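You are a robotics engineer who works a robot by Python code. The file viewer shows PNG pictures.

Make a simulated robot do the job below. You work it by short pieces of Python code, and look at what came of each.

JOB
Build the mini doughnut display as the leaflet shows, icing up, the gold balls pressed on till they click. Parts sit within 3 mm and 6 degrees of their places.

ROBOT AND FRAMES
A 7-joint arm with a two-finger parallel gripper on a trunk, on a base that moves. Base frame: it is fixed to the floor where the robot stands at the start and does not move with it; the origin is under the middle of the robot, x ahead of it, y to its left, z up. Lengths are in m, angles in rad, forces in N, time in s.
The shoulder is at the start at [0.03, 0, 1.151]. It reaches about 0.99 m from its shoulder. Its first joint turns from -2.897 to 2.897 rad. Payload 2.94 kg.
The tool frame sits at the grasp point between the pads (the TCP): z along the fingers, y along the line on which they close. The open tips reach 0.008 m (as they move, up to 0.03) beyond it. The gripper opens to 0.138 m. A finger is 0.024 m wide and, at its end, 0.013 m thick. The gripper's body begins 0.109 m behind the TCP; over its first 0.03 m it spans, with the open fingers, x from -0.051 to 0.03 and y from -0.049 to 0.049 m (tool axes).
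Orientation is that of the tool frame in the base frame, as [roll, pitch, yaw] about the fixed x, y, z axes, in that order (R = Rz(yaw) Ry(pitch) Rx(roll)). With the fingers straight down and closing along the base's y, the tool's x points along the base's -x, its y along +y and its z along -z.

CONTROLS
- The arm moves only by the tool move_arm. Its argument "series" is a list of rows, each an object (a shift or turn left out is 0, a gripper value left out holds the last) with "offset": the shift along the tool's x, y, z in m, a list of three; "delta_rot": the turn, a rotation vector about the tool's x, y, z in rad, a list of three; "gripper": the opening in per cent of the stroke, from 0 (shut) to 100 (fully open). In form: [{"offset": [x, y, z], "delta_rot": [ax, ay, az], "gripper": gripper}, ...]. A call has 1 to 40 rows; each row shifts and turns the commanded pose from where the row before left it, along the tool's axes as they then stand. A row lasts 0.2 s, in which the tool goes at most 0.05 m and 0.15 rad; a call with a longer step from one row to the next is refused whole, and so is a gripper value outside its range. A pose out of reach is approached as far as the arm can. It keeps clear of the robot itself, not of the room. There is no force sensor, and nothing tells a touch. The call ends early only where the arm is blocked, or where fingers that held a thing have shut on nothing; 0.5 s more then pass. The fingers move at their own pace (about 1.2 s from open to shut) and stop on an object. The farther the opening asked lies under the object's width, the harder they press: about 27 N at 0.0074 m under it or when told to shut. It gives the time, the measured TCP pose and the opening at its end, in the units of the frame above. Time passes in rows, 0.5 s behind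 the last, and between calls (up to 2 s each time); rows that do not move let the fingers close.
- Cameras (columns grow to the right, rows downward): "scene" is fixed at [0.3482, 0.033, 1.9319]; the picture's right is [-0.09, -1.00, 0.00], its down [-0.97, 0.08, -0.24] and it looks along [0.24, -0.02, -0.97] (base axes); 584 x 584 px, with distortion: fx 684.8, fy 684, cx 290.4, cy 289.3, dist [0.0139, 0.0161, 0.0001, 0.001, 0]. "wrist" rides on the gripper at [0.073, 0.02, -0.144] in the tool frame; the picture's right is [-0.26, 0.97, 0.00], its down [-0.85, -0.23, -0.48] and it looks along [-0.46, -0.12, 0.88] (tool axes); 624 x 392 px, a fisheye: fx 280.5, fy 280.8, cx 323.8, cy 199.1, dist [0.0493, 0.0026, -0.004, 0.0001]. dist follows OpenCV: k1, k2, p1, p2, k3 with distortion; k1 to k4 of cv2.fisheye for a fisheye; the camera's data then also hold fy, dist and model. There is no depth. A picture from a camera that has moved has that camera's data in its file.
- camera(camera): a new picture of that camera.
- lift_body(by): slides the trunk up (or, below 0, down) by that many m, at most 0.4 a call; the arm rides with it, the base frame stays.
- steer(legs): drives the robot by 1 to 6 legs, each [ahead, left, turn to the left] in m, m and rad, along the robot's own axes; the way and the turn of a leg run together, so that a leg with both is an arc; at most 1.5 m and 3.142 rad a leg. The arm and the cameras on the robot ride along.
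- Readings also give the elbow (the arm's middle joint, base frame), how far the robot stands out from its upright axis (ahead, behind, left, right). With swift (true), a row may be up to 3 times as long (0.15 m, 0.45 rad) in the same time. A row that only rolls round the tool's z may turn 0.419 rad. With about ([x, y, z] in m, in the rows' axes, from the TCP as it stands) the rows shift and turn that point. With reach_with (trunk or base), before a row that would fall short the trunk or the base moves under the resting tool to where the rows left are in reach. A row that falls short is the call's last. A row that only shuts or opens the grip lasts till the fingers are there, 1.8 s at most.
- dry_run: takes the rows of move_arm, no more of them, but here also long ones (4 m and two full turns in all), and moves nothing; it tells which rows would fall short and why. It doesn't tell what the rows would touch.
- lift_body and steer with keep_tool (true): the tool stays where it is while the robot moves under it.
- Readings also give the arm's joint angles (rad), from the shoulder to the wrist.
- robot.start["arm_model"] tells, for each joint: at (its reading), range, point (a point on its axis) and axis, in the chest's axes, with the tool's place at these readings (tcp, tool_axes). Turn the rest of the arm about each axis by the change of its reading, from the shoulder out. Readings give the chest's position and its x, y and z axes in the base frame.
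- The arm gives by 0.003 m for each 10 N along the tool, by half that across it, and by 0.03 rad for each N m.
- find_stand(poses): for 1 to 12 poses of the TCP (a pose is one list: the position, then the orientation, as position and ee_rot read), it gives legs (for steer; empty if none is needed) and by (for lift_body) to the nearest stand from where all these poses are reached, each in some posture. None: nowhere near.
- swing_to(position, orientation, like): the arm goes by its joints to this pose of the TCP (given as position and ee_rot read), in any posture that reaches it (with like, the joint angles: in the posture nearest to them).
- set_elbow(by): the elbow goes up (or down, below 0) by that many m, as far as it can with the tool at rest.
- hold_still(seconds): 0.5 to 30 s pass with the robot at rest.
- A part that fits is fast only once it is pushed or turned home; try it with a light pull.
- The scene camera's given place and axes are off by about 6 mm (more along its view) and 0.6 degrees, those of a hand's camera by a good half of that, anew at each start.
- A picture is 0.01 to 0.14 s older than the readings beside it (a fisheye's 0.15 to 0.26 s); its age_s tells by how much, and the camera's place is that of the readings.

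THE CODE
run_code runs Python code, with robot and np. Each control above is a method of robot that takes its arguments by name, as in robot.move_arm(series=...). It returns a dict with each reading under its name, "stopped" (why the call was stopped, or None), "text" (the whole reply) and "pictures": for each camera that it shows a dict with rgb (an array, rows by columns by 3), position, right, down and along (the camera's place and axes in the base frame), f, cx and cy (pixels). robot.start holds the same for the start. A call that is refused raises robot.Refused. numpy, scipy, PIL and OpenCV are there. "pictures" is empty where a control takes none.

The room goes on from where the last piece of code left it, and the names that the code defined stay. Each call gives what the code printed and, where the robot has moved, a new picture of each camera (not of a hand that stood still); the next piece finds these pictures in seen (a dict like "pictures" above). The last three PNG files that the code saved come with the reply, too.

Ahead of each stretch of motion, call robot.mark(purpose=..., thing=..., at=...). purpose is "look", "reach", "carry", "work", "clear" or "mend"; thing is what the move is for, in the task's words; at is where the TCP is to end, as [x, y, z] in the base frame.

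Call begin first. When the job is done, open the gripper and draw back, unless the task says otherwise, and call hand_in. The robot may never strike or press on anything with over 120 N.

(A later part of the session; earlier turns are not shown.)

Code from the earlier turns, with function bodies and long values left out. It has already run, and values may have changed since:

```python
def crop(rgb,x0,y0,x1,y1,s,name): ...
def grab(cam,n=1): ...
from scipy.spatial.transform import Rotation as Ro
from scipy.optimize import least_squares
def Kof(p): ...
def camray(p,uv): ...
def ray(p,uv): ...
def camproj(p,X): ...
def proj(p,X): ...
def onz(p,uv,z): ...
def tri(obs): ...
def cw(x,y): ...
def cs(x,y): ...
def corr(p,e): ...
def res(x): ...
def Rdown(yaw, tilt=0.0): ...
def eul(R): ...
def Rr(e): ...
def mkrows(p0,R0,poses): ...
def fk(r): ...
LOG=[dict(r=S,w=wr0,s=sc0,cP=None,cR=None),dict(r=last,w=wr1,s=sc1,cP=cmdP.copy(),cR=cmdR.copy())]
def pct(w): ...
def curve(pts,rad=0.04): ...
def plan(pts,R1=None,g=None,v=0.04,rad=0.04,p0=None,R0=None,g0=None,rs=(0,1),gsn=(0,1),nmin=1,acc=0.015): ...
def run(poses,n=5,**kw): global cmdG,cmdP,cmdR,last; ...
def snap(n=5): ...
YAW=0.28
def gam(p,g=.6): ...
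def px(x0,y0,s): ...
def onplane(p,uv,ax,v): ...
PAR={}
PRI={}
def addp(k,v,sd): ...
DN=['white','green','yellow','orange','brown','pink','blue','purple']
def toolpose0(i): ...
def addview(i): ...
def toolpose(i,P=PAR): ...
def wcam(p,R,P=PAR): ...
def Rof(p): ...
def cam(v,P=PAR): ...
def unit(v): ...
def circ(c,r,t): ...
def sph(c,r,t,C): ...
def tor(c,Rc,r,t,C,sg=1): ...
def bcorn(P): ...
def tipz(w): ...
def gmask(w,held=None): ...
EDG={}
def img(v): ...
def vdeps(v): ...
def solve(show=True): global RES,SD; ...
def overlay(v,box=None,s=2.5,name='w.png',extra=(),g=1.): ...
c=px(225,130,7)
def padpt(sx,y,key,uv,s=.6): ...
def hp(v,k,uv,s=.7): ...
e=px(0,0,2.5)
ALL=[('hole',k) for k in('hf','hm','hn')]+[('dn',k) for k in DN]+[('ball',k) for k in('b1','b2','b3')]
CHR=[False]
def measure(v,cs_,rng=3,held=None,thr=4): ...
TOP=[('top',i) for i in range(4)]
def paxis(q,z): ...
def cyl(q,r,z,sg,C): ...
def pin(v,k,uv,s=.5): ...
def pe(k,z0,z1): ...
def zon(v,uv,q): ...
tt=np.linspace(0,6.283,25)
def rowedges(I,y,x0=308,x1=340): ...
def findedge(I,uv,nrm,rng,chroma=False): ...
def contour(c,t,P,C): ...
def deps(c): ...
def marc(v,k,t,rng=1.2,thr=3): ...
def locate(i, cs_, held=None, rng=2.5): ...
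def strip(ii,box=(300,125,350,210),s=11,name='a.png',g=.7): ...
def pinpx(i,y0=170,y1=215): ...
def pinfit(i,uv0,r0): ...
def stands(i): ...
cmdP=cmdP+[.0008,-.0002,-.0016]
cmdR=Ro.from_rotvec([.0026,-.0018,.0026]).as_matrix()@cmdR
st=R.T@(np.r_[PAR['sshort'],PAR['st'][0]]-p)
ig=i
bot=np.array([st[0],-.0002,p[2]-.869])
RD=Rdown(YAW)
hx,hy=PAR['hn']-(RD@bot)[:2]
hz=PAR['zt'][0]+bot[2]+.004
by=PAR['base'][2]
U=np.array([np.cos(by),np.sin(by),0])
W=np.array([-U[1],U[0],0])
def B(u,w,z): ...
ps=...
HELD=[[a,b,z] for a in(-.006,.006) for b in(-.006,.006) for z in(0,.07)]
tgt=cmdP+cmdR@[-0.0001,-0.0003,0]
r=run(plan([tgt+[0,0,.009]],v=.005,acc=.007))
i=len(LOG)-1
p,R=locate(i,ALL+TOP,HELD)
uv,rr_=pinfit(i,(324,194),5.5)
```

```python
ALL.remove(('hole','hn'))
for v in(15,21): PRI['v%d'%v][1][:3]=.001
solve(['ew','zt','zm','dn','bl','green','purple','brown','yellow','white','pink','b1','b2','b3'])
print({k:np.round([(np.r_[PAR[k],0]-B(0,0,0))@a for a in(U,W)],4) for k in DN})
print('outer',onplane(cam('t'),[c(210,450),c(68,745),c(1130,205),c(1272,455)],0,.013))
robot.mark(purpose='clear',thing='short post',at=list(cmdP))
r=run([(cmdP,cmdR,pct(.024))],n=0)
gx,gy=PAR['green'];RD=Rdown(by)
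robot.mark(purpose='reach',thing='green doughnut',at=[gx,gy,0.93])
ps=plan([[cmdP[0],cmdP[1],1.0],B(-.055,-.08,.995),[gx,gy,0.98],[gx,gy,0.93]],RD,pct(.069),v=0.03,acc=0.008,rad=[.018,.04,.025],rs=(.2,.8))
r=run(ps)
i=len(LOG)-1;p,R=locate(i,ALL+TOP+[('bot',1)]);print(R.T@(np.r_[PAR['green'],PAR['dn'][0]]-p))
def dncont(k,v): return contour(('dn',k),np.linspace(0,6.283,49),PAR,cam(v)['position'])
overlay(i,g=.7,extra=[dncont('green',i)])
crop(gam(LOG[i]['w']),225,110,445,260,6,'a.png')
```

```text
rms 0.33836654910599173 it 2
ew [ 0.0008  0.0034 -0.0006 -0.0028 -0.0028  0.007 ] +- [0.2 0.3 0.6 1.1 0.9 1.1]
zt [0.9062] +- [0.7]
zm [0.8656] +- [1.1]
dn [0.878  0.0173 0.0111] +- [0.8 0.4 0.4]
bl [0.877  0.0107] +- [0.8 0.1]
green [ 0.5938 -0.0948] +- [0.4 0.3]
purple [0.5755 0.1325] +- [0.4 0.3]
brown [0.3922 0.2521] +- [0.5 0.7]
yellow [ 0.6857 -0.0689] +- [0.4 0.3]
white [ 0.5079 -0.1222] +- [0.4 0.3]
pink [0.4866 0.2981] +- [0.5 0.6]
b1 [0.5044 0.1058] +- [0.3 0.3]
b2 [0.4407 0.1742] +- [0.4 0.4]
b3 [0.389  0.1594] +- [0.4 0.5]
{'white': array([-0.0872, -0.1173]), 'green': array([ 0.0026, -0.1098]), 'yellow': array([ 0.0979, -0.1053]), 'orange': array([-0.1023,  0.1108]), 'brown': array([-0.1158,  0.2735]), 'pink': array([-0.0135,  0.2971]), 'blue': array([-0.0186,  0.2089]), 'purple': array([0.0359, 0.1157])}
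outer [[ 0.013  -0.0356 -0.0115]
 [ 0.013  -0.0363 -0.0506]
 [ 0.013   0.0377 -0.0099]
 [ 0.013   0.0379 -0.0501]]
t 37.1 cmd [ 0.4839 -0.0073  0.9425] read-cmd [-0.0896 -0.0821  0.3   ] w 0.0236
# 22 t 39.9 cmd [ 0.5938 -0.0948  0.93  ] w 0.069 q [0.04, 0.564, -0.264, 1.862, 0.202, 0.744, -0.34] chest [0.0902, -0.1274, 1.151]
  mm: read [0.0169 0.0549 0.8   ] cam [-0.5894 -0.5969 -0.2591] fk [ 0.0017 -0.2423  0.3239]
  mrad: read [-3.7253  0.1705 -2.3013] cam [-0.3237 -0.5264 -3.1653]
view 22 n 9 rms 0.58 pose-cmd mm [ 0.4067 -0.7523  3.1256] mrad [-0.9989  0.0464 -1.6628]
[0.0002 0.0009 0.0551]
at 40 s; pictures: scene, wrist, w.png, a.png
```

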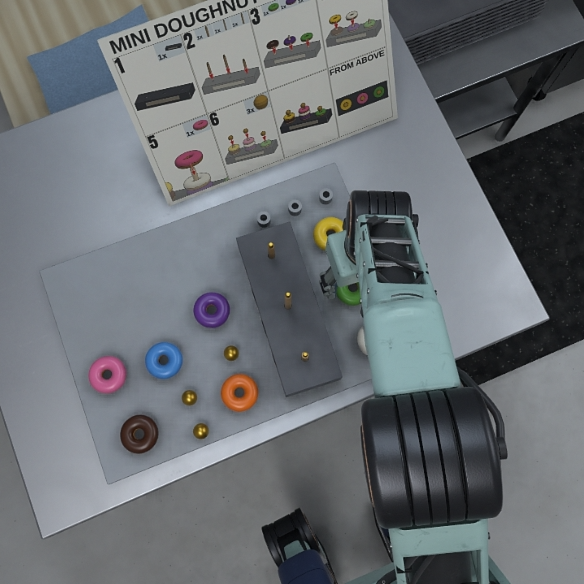

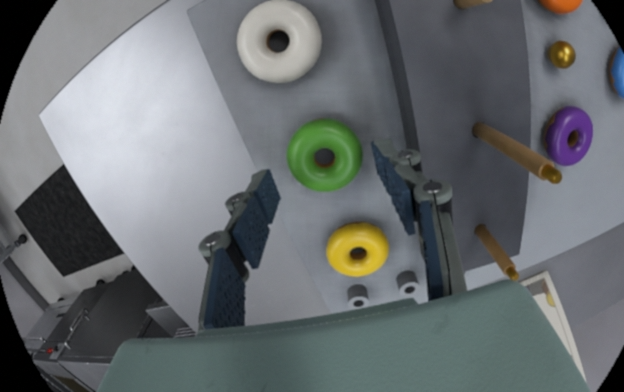

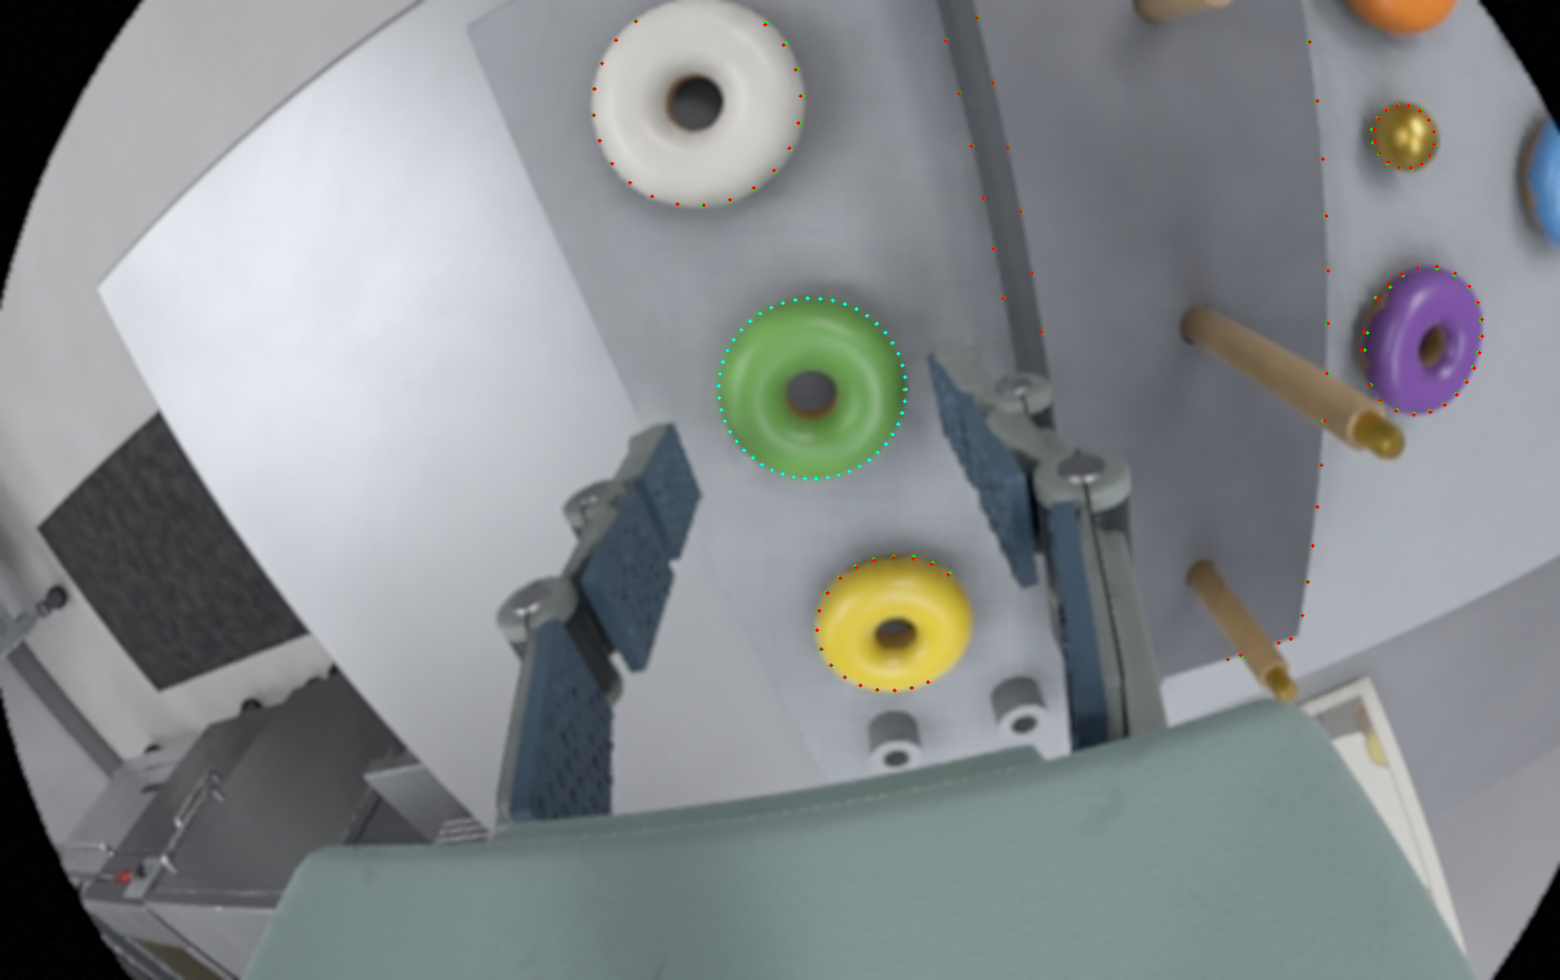

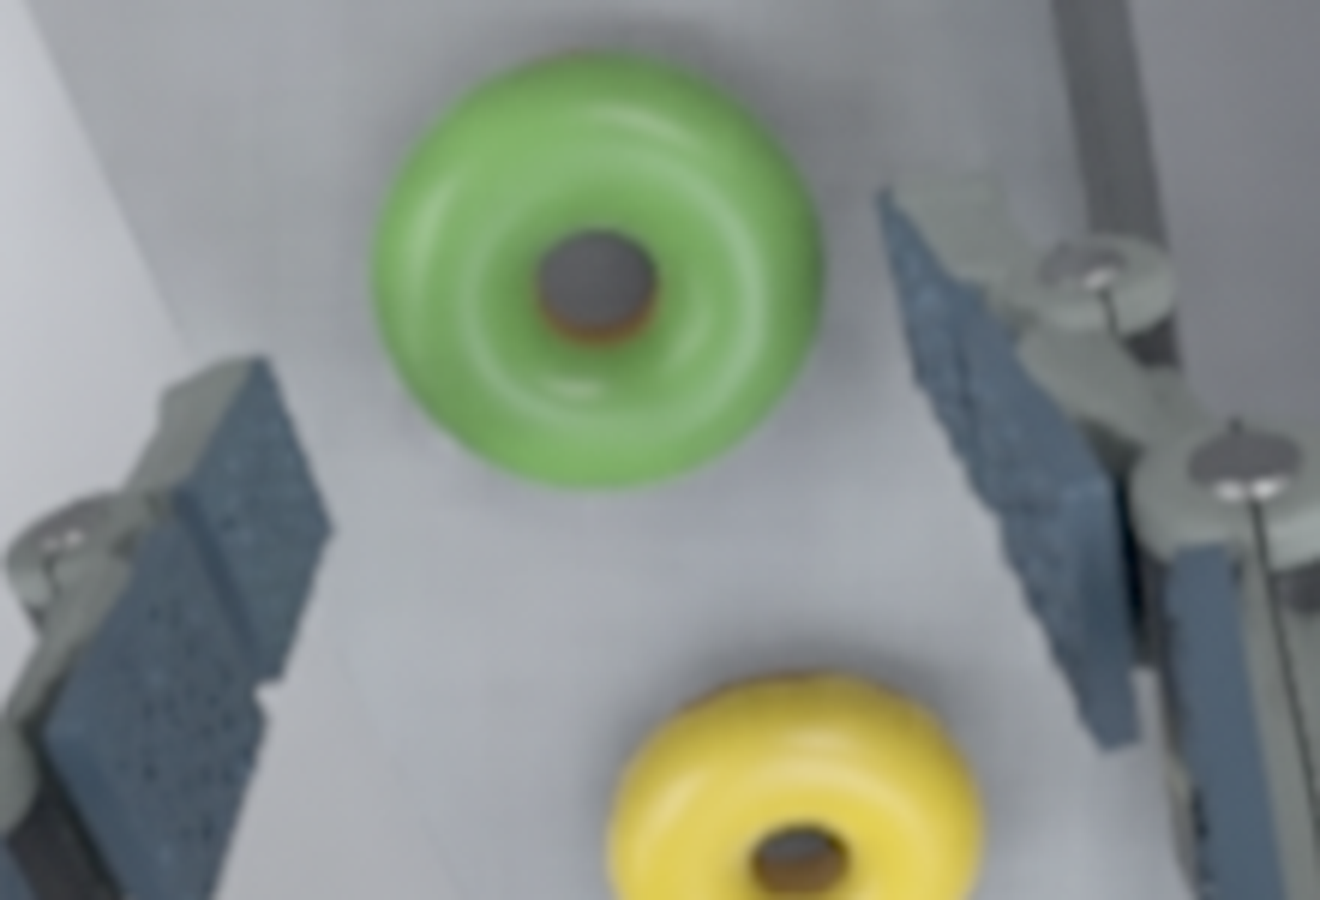

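```python
f=px(225,110,6);print(onplane(cam('t'),[f(265,355),f(333,530)],1,-.0345),onplane(cam('t'),[f(878,188),f(917,380)],1,.0345),onplane(cam('t'),[f(265,355),f(878,188)],0,.012))
ZG=0.8975
g=np.array([gx,gy+.0004,ZG])
robot.mark(purpose='reach',thing='green doughnut',at=list(g))
ps=plan([g],v=.02,acc=.009);ps+=[(g,RD,pct(.048))]
r=run(ps)
ALL.remove(('dn','green'))
DH=[[.031*np.cos(t),.031*np.sin(t),z] for t in tt for z in(.008,.034)]
def fitdn(i,k,c0,fixz=True,rng=4):
    # doughnut centre in the tool frame of view i
    C=cam('t');c0=np.array(c0,float);t=np.linspace(0,2*np.pi,73)[:-1];m=gmask(LOG[i]['r']['gripper_width'])
    for it in range(3):
        f=lambda c,t:proj(C,-tor(-c,PAR['dn'][1],PAR['dn'][2],t,-C['position']))
        uv=f(c0,t);d=unit(f(c0,t+1e-4)-uv);n=np.c_[d[:,1],-d[:,0]];CHR[0]=k not in('white','brown');s,g=findedge(img(i),uv,n,rng if it==0 else 2);CHR[0]=False
        ok=(g>2.5)&(m[uv[:,1].astype(int),uv[:,0].astype(int)]==0);q=(uv+n*s[:,None])[ok]
        o=least_squares(lambda c:np.r_[((f(c,t[ok])-q)*n[ok]).sum(1),(c[2]-c0[2])*(1e5 if fixz else 10)],c0,loss='soft_l1',f_scale=.5,x_scale=1e-3);c0=o.x
    return c0,int(ok.sum()),round(float(np.std(o.fun)),2)
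i=len(LOG)-1;p,R=locate(i,ALL+TOP+[('bot',1)],DH);c0=R.T@(np.r_[PAR['green'],PAR['dn'][0]]-p);cg=fitdn(i,'green',c0);print(c0,cg);ig=i
if .05<r['gripper_width']<.061:
    hx,hy=PAR['hn']-(RD@cg[0])[:2]+[.0005,0]
    robot.mark(purpose='carry',thing='green doughnut',at=[hx,hy,0.985])
    ps=plan([[cmdP[0],cmdP[1],0.975],B(-.07,-.075,1.0),[hx,hy,1.002],[hx,hy,0.985]],v=0.03,acc=0.008,rad=[.02,.04,.015])
    r=run(ps)
    i=len(LOG)-1;p,R=locate(i,ALL+TOP,DH);print('post in tool',R.T@(np.r_[PAR['hn'],.946]-p),fitdn(i,'green',cg[0]))
    strip([ig,i],(255,105,395,235),5)
```

```text
[[ 0.0122 -0.0345  0.0257]
 [-0.0107 -0.0345  0.0255]] [[ 0.0148  0.0345  0.0192]
 [-0.0087  0.0345  0.0222]] [[ 0.012  -0.0346  0.0262]
 [ 0.012   0.0352  0.0277]]
# 23 t 41.7 cmd [ 0.5938 -0.0944  0.8975] w 0.0511 q [0.035, 0.628, -0.269, 1.869, 0.251, 0.677, -0.377] chest [0.0903, -0.1271, 1.1516]
  mm: read [0.5169 0.8549 2.8   ] cam [-0.136   1.7832  0.9577] fk [1.3369 1.2468 2.3285]
  mrad: read [-1.3284 -1.3311 -2.3039] cam [ 0.8781  0.5245 -1.7525]
view 23 n 6 rms 0.5 pose-cmd mm [-0.3699 -0.0187  1.538 ] mrad [-0.2857 -0.8941 -0.8428]
[-0.0003 -0.0004  0.021 ] (array([-0.0004,  0.0003,  0.021 ]), 36, 0.67)
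STOPPED stopped in row 8: the held thing left the tool; the commanded pose is now the measured one time: 43.5
position: [0.5207, -0.0714, 0.9977]
ee_rot: [-3.134, 0.0, -2.915]
gripper_width: 0.0483
joint angles: [-0.11, 0.286, -0.328, 2.068, 0.115, 0.805, -0.211]
elbow: [0.2428, -0.0757, 1.489]
joints allow a turn about the tool's z of: [4.014, -2.967]
trunk travel left (down, up): [-0.372, 0.082]
robot x, y, heading: [0.0911, -0.1261, 0.297]
stands out: [0.48, 0.283, 0.283, 0.283]
chest position: [0.0905, -0.1272, 1.1516]
chest axes: [[0.9551, 0.2964, 0.0001], [-0.2964, 0.9551, -0.0001], [-0.0001, 0.0001, 1.0]]
stopped in row 8: the held thing left the tool; the commanded pose is now the measured one
# 24 t 43.5 cmd [ 0.4839 -0.0079  0.985 ] w 0.0483 q [-0.11, 0.286, -0.328, 2.068, 0.115, 0.805, -0.211] chest [0.0905, -0.1272, 1.1516]
  mm: read [ 36.783  -63.5383  12.7   ] cam [ 35.69   -63.225   13.0694] fk [ 37.6359 -63.343   13.1131]
  mrad: read [-7.3983 -1.7069 -0.3031] cam [-5.8401 -1.9644 -1.0623]
view 24 n 0 rms 0.0 pose-cmd mm [ 36.2279 -63.4234  12.8813] mrad [-6.6192 -1.8356 -0.6827]
post in tool [0.0212 0.0707 0.0514] (array([ 0.0019, -0.0091,  0.021 ]), 11, 0.77)
at 44 s; pictures: scene, wrist, a.png
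```

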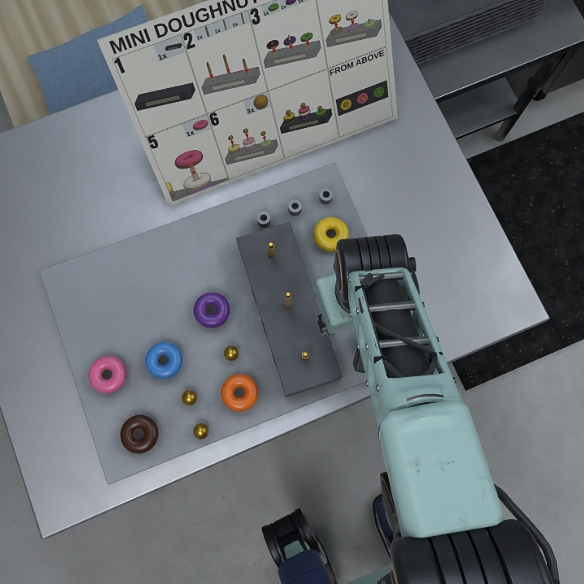

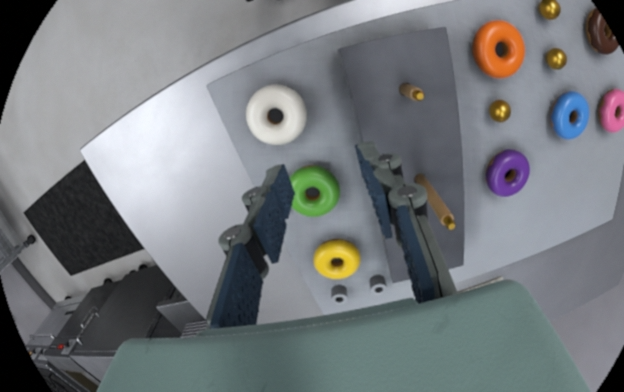

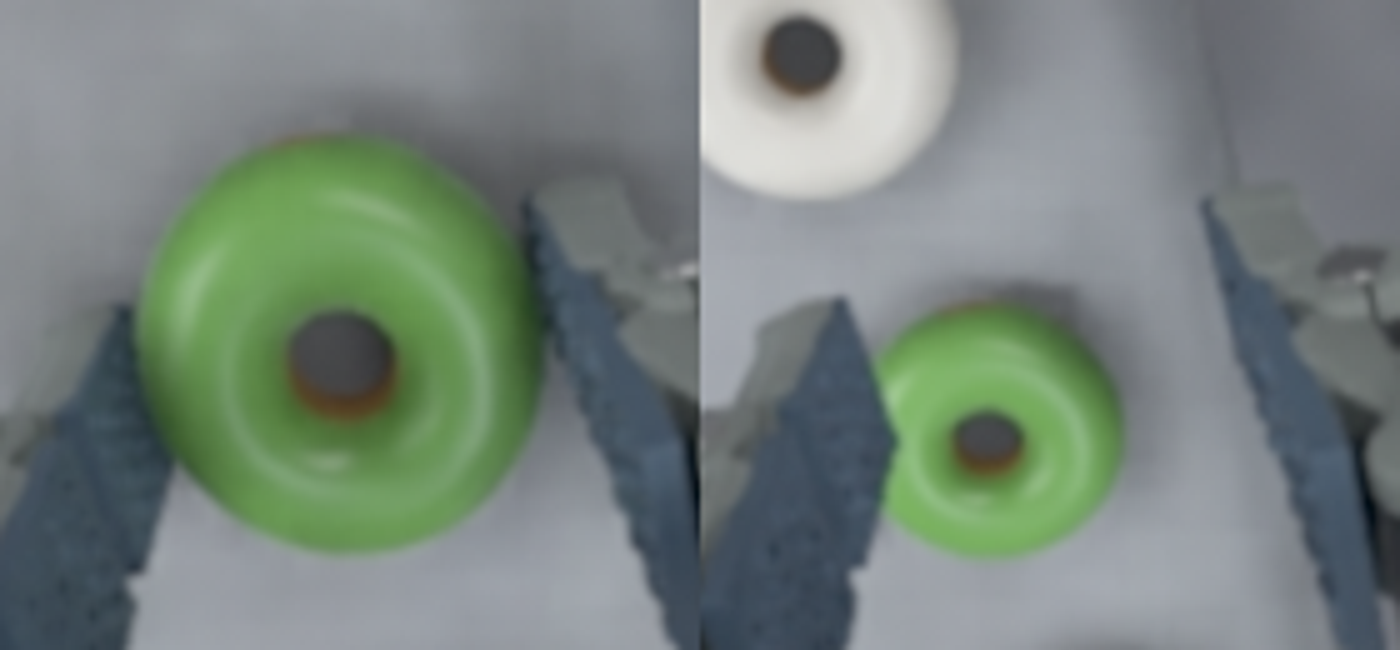

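```python
addp('green0',PAR['green'],.03)
PRI['v24'][1][:3]=.001
p,R=locate(24,ALL+TOP,rng=4);print(p)
snap();p,R=locate(25,ALL+TOP,rng=4);print(p)
overlay(25,g=.7,extra=[dncont('green',25)])
crop(gam(LOG[23]['w'],.55),225,110,445,280,6,'a.png')
crop(gam(LOG[25]['w'],.55),225,110,445,280,6,'base.png')
```

```text
view 24 n 0 rms 0.0 pose-cmd mm [ 36.2279 -63.4234  12.8813] mrad [-6.6192 -1.8356 -0.6827]
[ 0.5201 -0.0713  0.9979]
# 25 t 43.5 cmd [ 0.4839 -0.0079  0.985 ] w 0.0483 q [-0.11, 0.286, -0.328, 2.068, 0.115, 0.805, -0.211] chest [0.0905, -0.1272, 1.1516]
  mm: read [ 36.783  -63.5383  12.7   ] cam [ 35.69   -63.225   13.0694] fk [ 37.6359 -63.343   13.1131]
  mrad: read [-7.3983 -1.7069 -0.3031] cam [-5.8401 -1.9644 -1.0623]
view 25 n 1 rms 0.61 pose-cmd mm [ 36.7518 -63.4292  12.7737] mrad [-6.7151 -2.0414 -1.1519]
[ 0.5207 -0.0713  0.9978]
at 44 s; pictures: w.png, a.png, base.png
```

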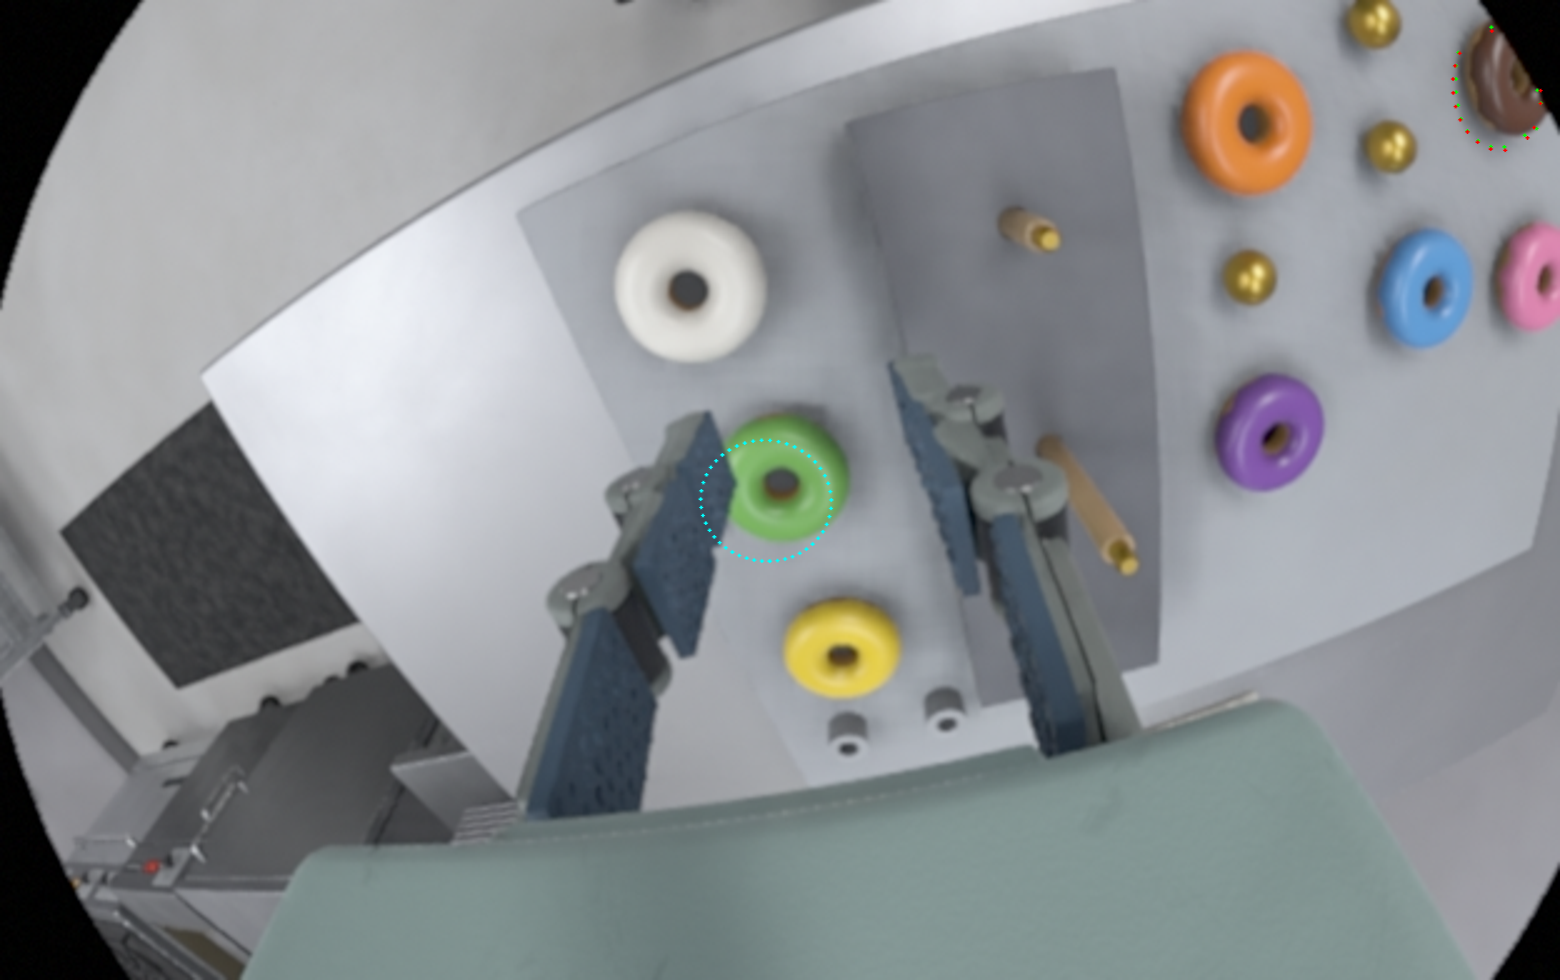

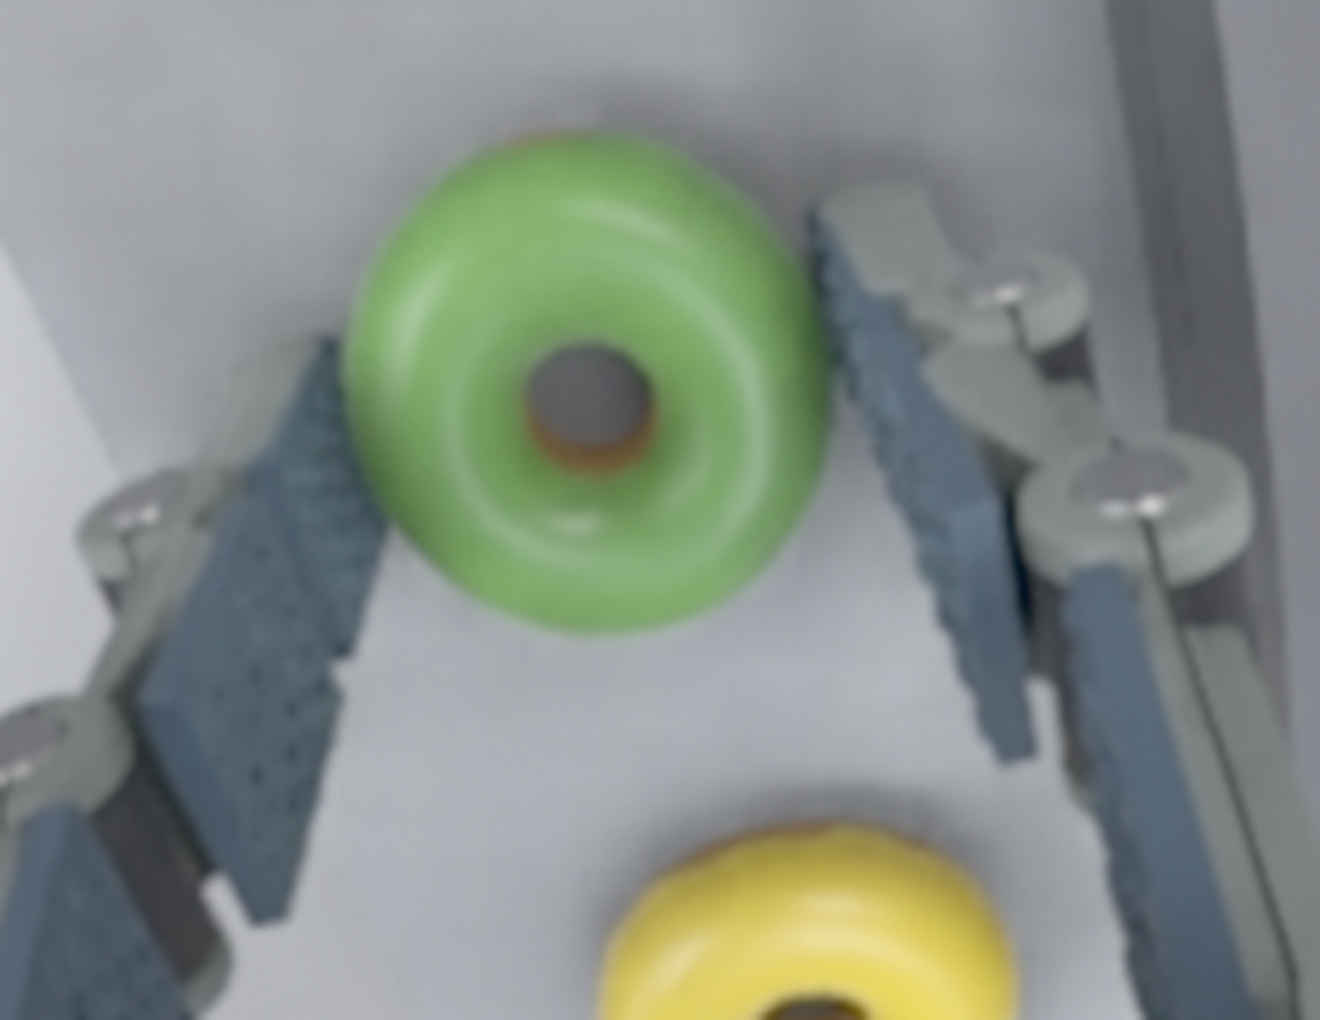

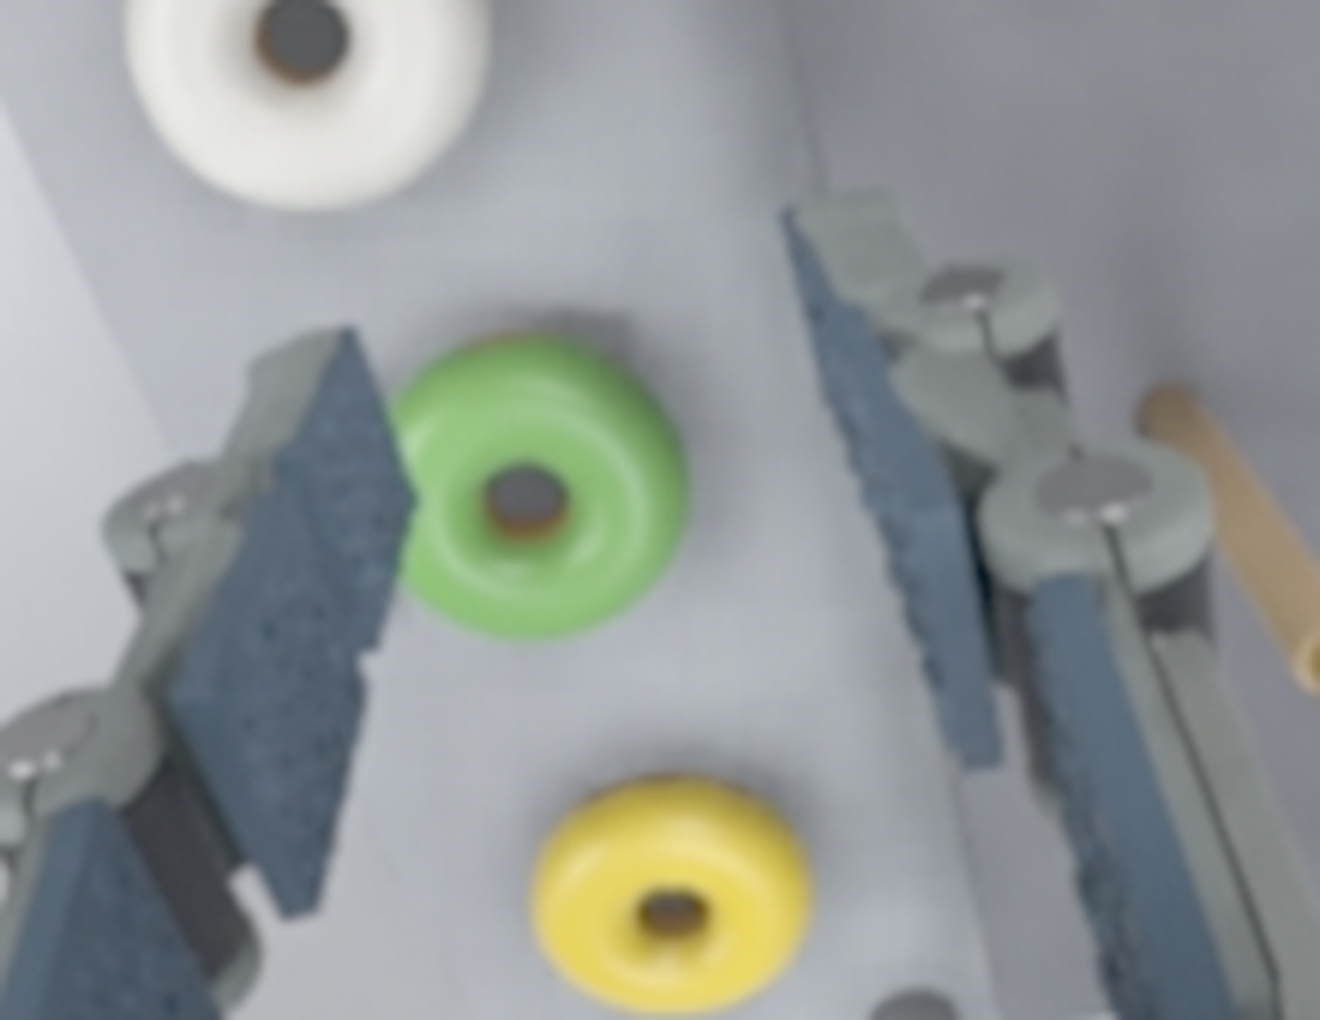

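```python
for k in [k for k in EDG if k[0] in(24,25)]: del EDG[k]
overlay(23,g=.7,extra=[dncont('green',23)])
print(fitdn(23,'green',[0,0,.03],fixz=False),fitdn(22,'green',[0,0,.055],fixz=False))
p,R=toolpose(23)
overlay(23,(225,110,445,280),6,'a.png',g=.55,extra=[dncont('green',23),[p+R@[a,b,.028] for a in(-.012,.012) for b in(-.0255,.0255)]])
print(LOG[23]['r']['text'],LOG[23]['w']['age_s'])
```

```text
(array([-0.0036, -0.0007,  0.0336]), 25, 0.79) (array([0.0001, 0.0006, 0.056 ]), 72, 0.17)
time: 41.7
position: [0.5943, -0.0935, 0.9003]
ee_rot: [-3.14, 0.001, -2.917]
gripper_width: 0.0511
joint angles: [0.035, 0.628, -0.269, 1.869, 0.251, 0.677, -0.377]
elbow: [0.3487, -0.0656, 1.4236]
joints allow a turn about the tool's z of: [4.014, -3.665]
trunk travel left (down, up): [-0.371, 0.082]
robot x, y, heading: [0.0911, -0.1261, 0.297]
stands out: [0.544, 0.283, 0.283, 0.283]
chest position: [0.0903, -0.1271, 1.1516]
chest axes: [[0.9551, 0.2964, 0.0003], [-0.2964, 0.9551, -0.0003], [-0.0003, 0.0002, 1.0]] 0.218
at 44 s; pictures: w.png, a.png
```

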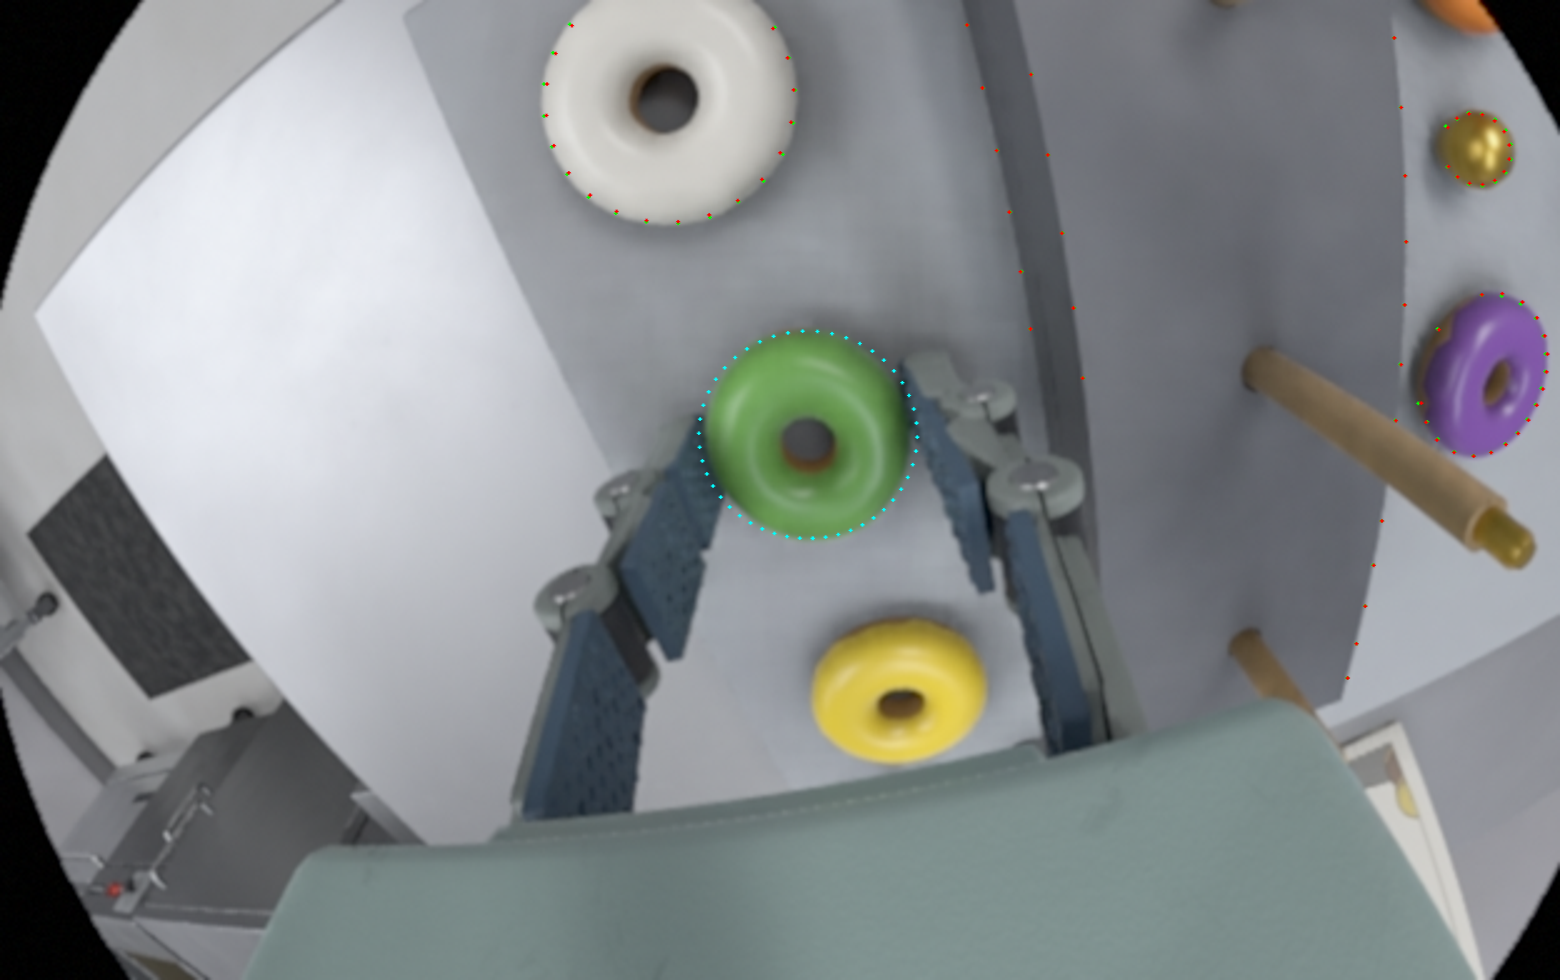

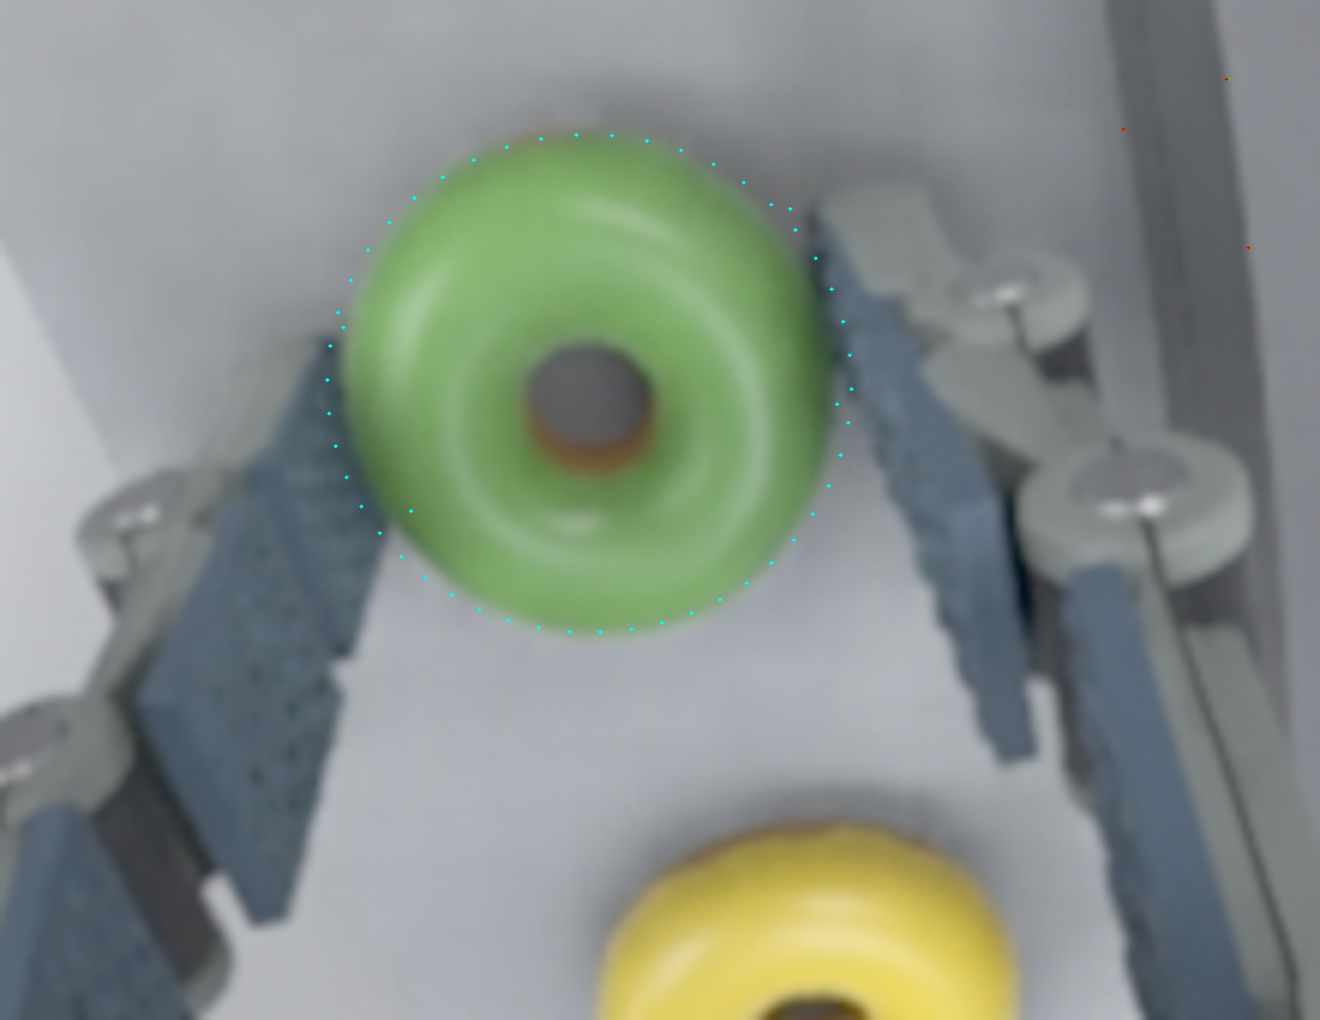

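```python
PRI['v25'][1][:3]=.02;PRI['v25'][1][3:]=.004
obs=[(np.r_[PAR['b1'],.877],e(1250,277)),(np.r_[PAR['b2'],.877],e(1391,146)),(np.r_[PAR['white'],.878],e(690,286)),(np.r_[PAR['yellow'],.878],e(842,648)),(np.r_[bcorn(PAR)[3],.906],e(1115,69))]
def F(x):
    P=dict(PAR);P['v25']=x;C=cam(25,P);return np.r_[x/PRI['v25'][1],np.concatenate([proj(C,X)[0]-u for X,u in obs])]
PAR['v25']=least_squares(F,np.zeros(6),x_scale=1e-3).x
p,R=locate(25,ALL+TOP);print(p)
c0=R.T@(np.r_[PAR['green'],PAR['dn'][0]]-p);cg=fitdn(25,'green',c0);print(c0,cg,p+R@cg[0],PAR['green'])
overlay(25,(225,110,445,280),6,'a.png',g=.55,extra=[dncont('green',25)])
print('matnr',tri([(cam(v),u) for v,u in[('s',(421,359.5)),(0,cw(37,532)),(2,e(557,52)),(22,e(467,27)),(23,e(402,16)),(25,e(516,213))]]))
print('matfl',tri([(cam(v),u) for v,u in[('s',(40,270)),(0,cw(1012,606)),(2,e(1438,427)),(3,e(1483,275))]]))
print('tablecorner',tri([(cam(v),u) for v,u in[(2,e(262,192)),(22,e(98,289)),(23,e(35,315)),(25,e(202,376))]]))
```

```text
view 25 n 11 rms 0.45 pose-cmd mm [ 46.5622 -68.4998   9.8829] mrad [-8.0772 -0.0586  1.0446]
[ 0.5305 -0.0764  0.9949]
[-0.0577 -0.0313  0.117 ] (array([-0.0558, -0.0284,  0.117 ]), 51, 0.24) [ 0.5912 -0.0923  0.878 ] [ 0.5938 -0.0948]
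matnr (array([ 0.4721, -0.1925,  0.8645]), [np.float64(0.0013463878085458168), np.float64(0.0013334330923142612), np.float64(0.000330604838748377), np.float64(0.0005485680538716558), np.float64(0.001349787217540179), np.float64(0.0009778996113769909)])
matfl (array([0.6651, 0.4062, 0.8681]), [np.float64(0.001072682455434506), np.float64(0.0015871994368955723), np.float64(0.0008377299503191868), np.float64(0.0002842811920041967)])
tablecorner (array([ 0.5233, -0.4023,  0.8589]), [np.float64(0.000609481410478499), np.float64(0.0008121659567693954), np.float64(0.00040741630762237827), np.float64(0.00027868899245451416)])
at 44 s; pictures: a.png
```

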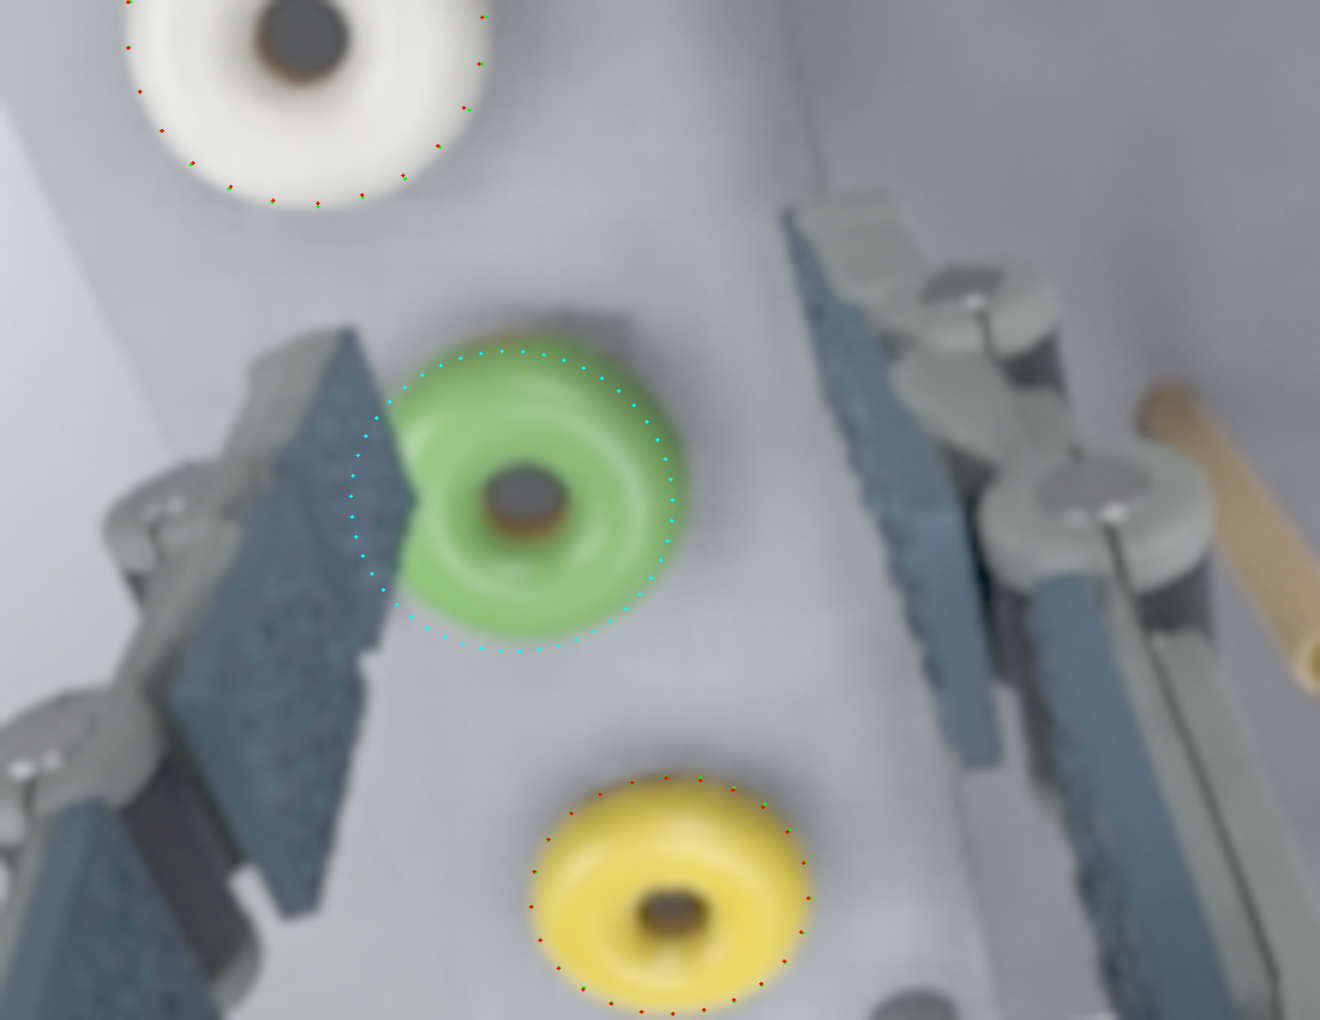

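```python
PAR['green']=(p+R@cg[0])[:2]
for k in [k for k in EDG if k[1]==('dn','green')]: EDG[(k[0],('dn','green0'))]=EDG.pop(k)
PRI['green']=(PAR['green'].copy(),np.array([.003,.003]))
cmdP,cmdR=toolpose0(24);cmdG=pct(.048)
_run=run
def run(poses,n=5,**kw):
    global cmdP,cmdR
    r=_run(poses,n,**kw)
    if r['stopped']:
        cmdP=np.array(r['position']);cmdR=Rr(r['ee_rot']);raise RuntimeError('stopped')
    return r
gx,gy=PAR['green']
robot.mark(purpose='mend',thing='green doughnut',at=[gx,gy,0.92])
r=run(plan([[gx,gy,0.975],[gx,gy,0.92]],RD,pct(.068),v=0.03,acc=0.008,rad=.035,rs=(0,.7)))
i=len(LOG)-1;p,R=locate(i,ALL+TOP+[('bot',1)]);c0=R.T@(np.r_[PAR['green'],PAR['dn'][0]]-p);print(c0,fitdn(i,'green',c0),fitdn(i,'green',c0,False))
overlay(i,(225,110,445,280),6,'a.png',g=.55,extra=[dncont('green',i)])
```

```text
# 26 t 45.5 cmd [ 0.5912 -0.0923  0.92  ] w 0.0683 q [0.033, 0.583, -0.269, 1.871, 0.225, 0.717, -0.356] chest [0.0907, -0.1272, 1.1516]
  mm: read [ 0.9544  0.0318 -0.3   ] cam [ 0.5387  0.2661 -1.4879] fk [ 2.1783 -0.1047  0.0311]
  mrad: read [ 0.5776  0.1329 -1.3031] cam [2.3327 2.4022 0.8471]
view 26 n 8 rms 0.55 pose-cmd mm [ 0.2604 -1.3773  0.7688] mrad [1.568  1.3077 1.2235]
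[-0.0001  0.0013  0.0427] (array([0.0003, 0.0016, 0.0427]), 72, 0.16) (array([-0.    ,  0.0015,  0.0437]), 72, 0.16)
at 45 s; pictures: scene, wrist, a.png
```

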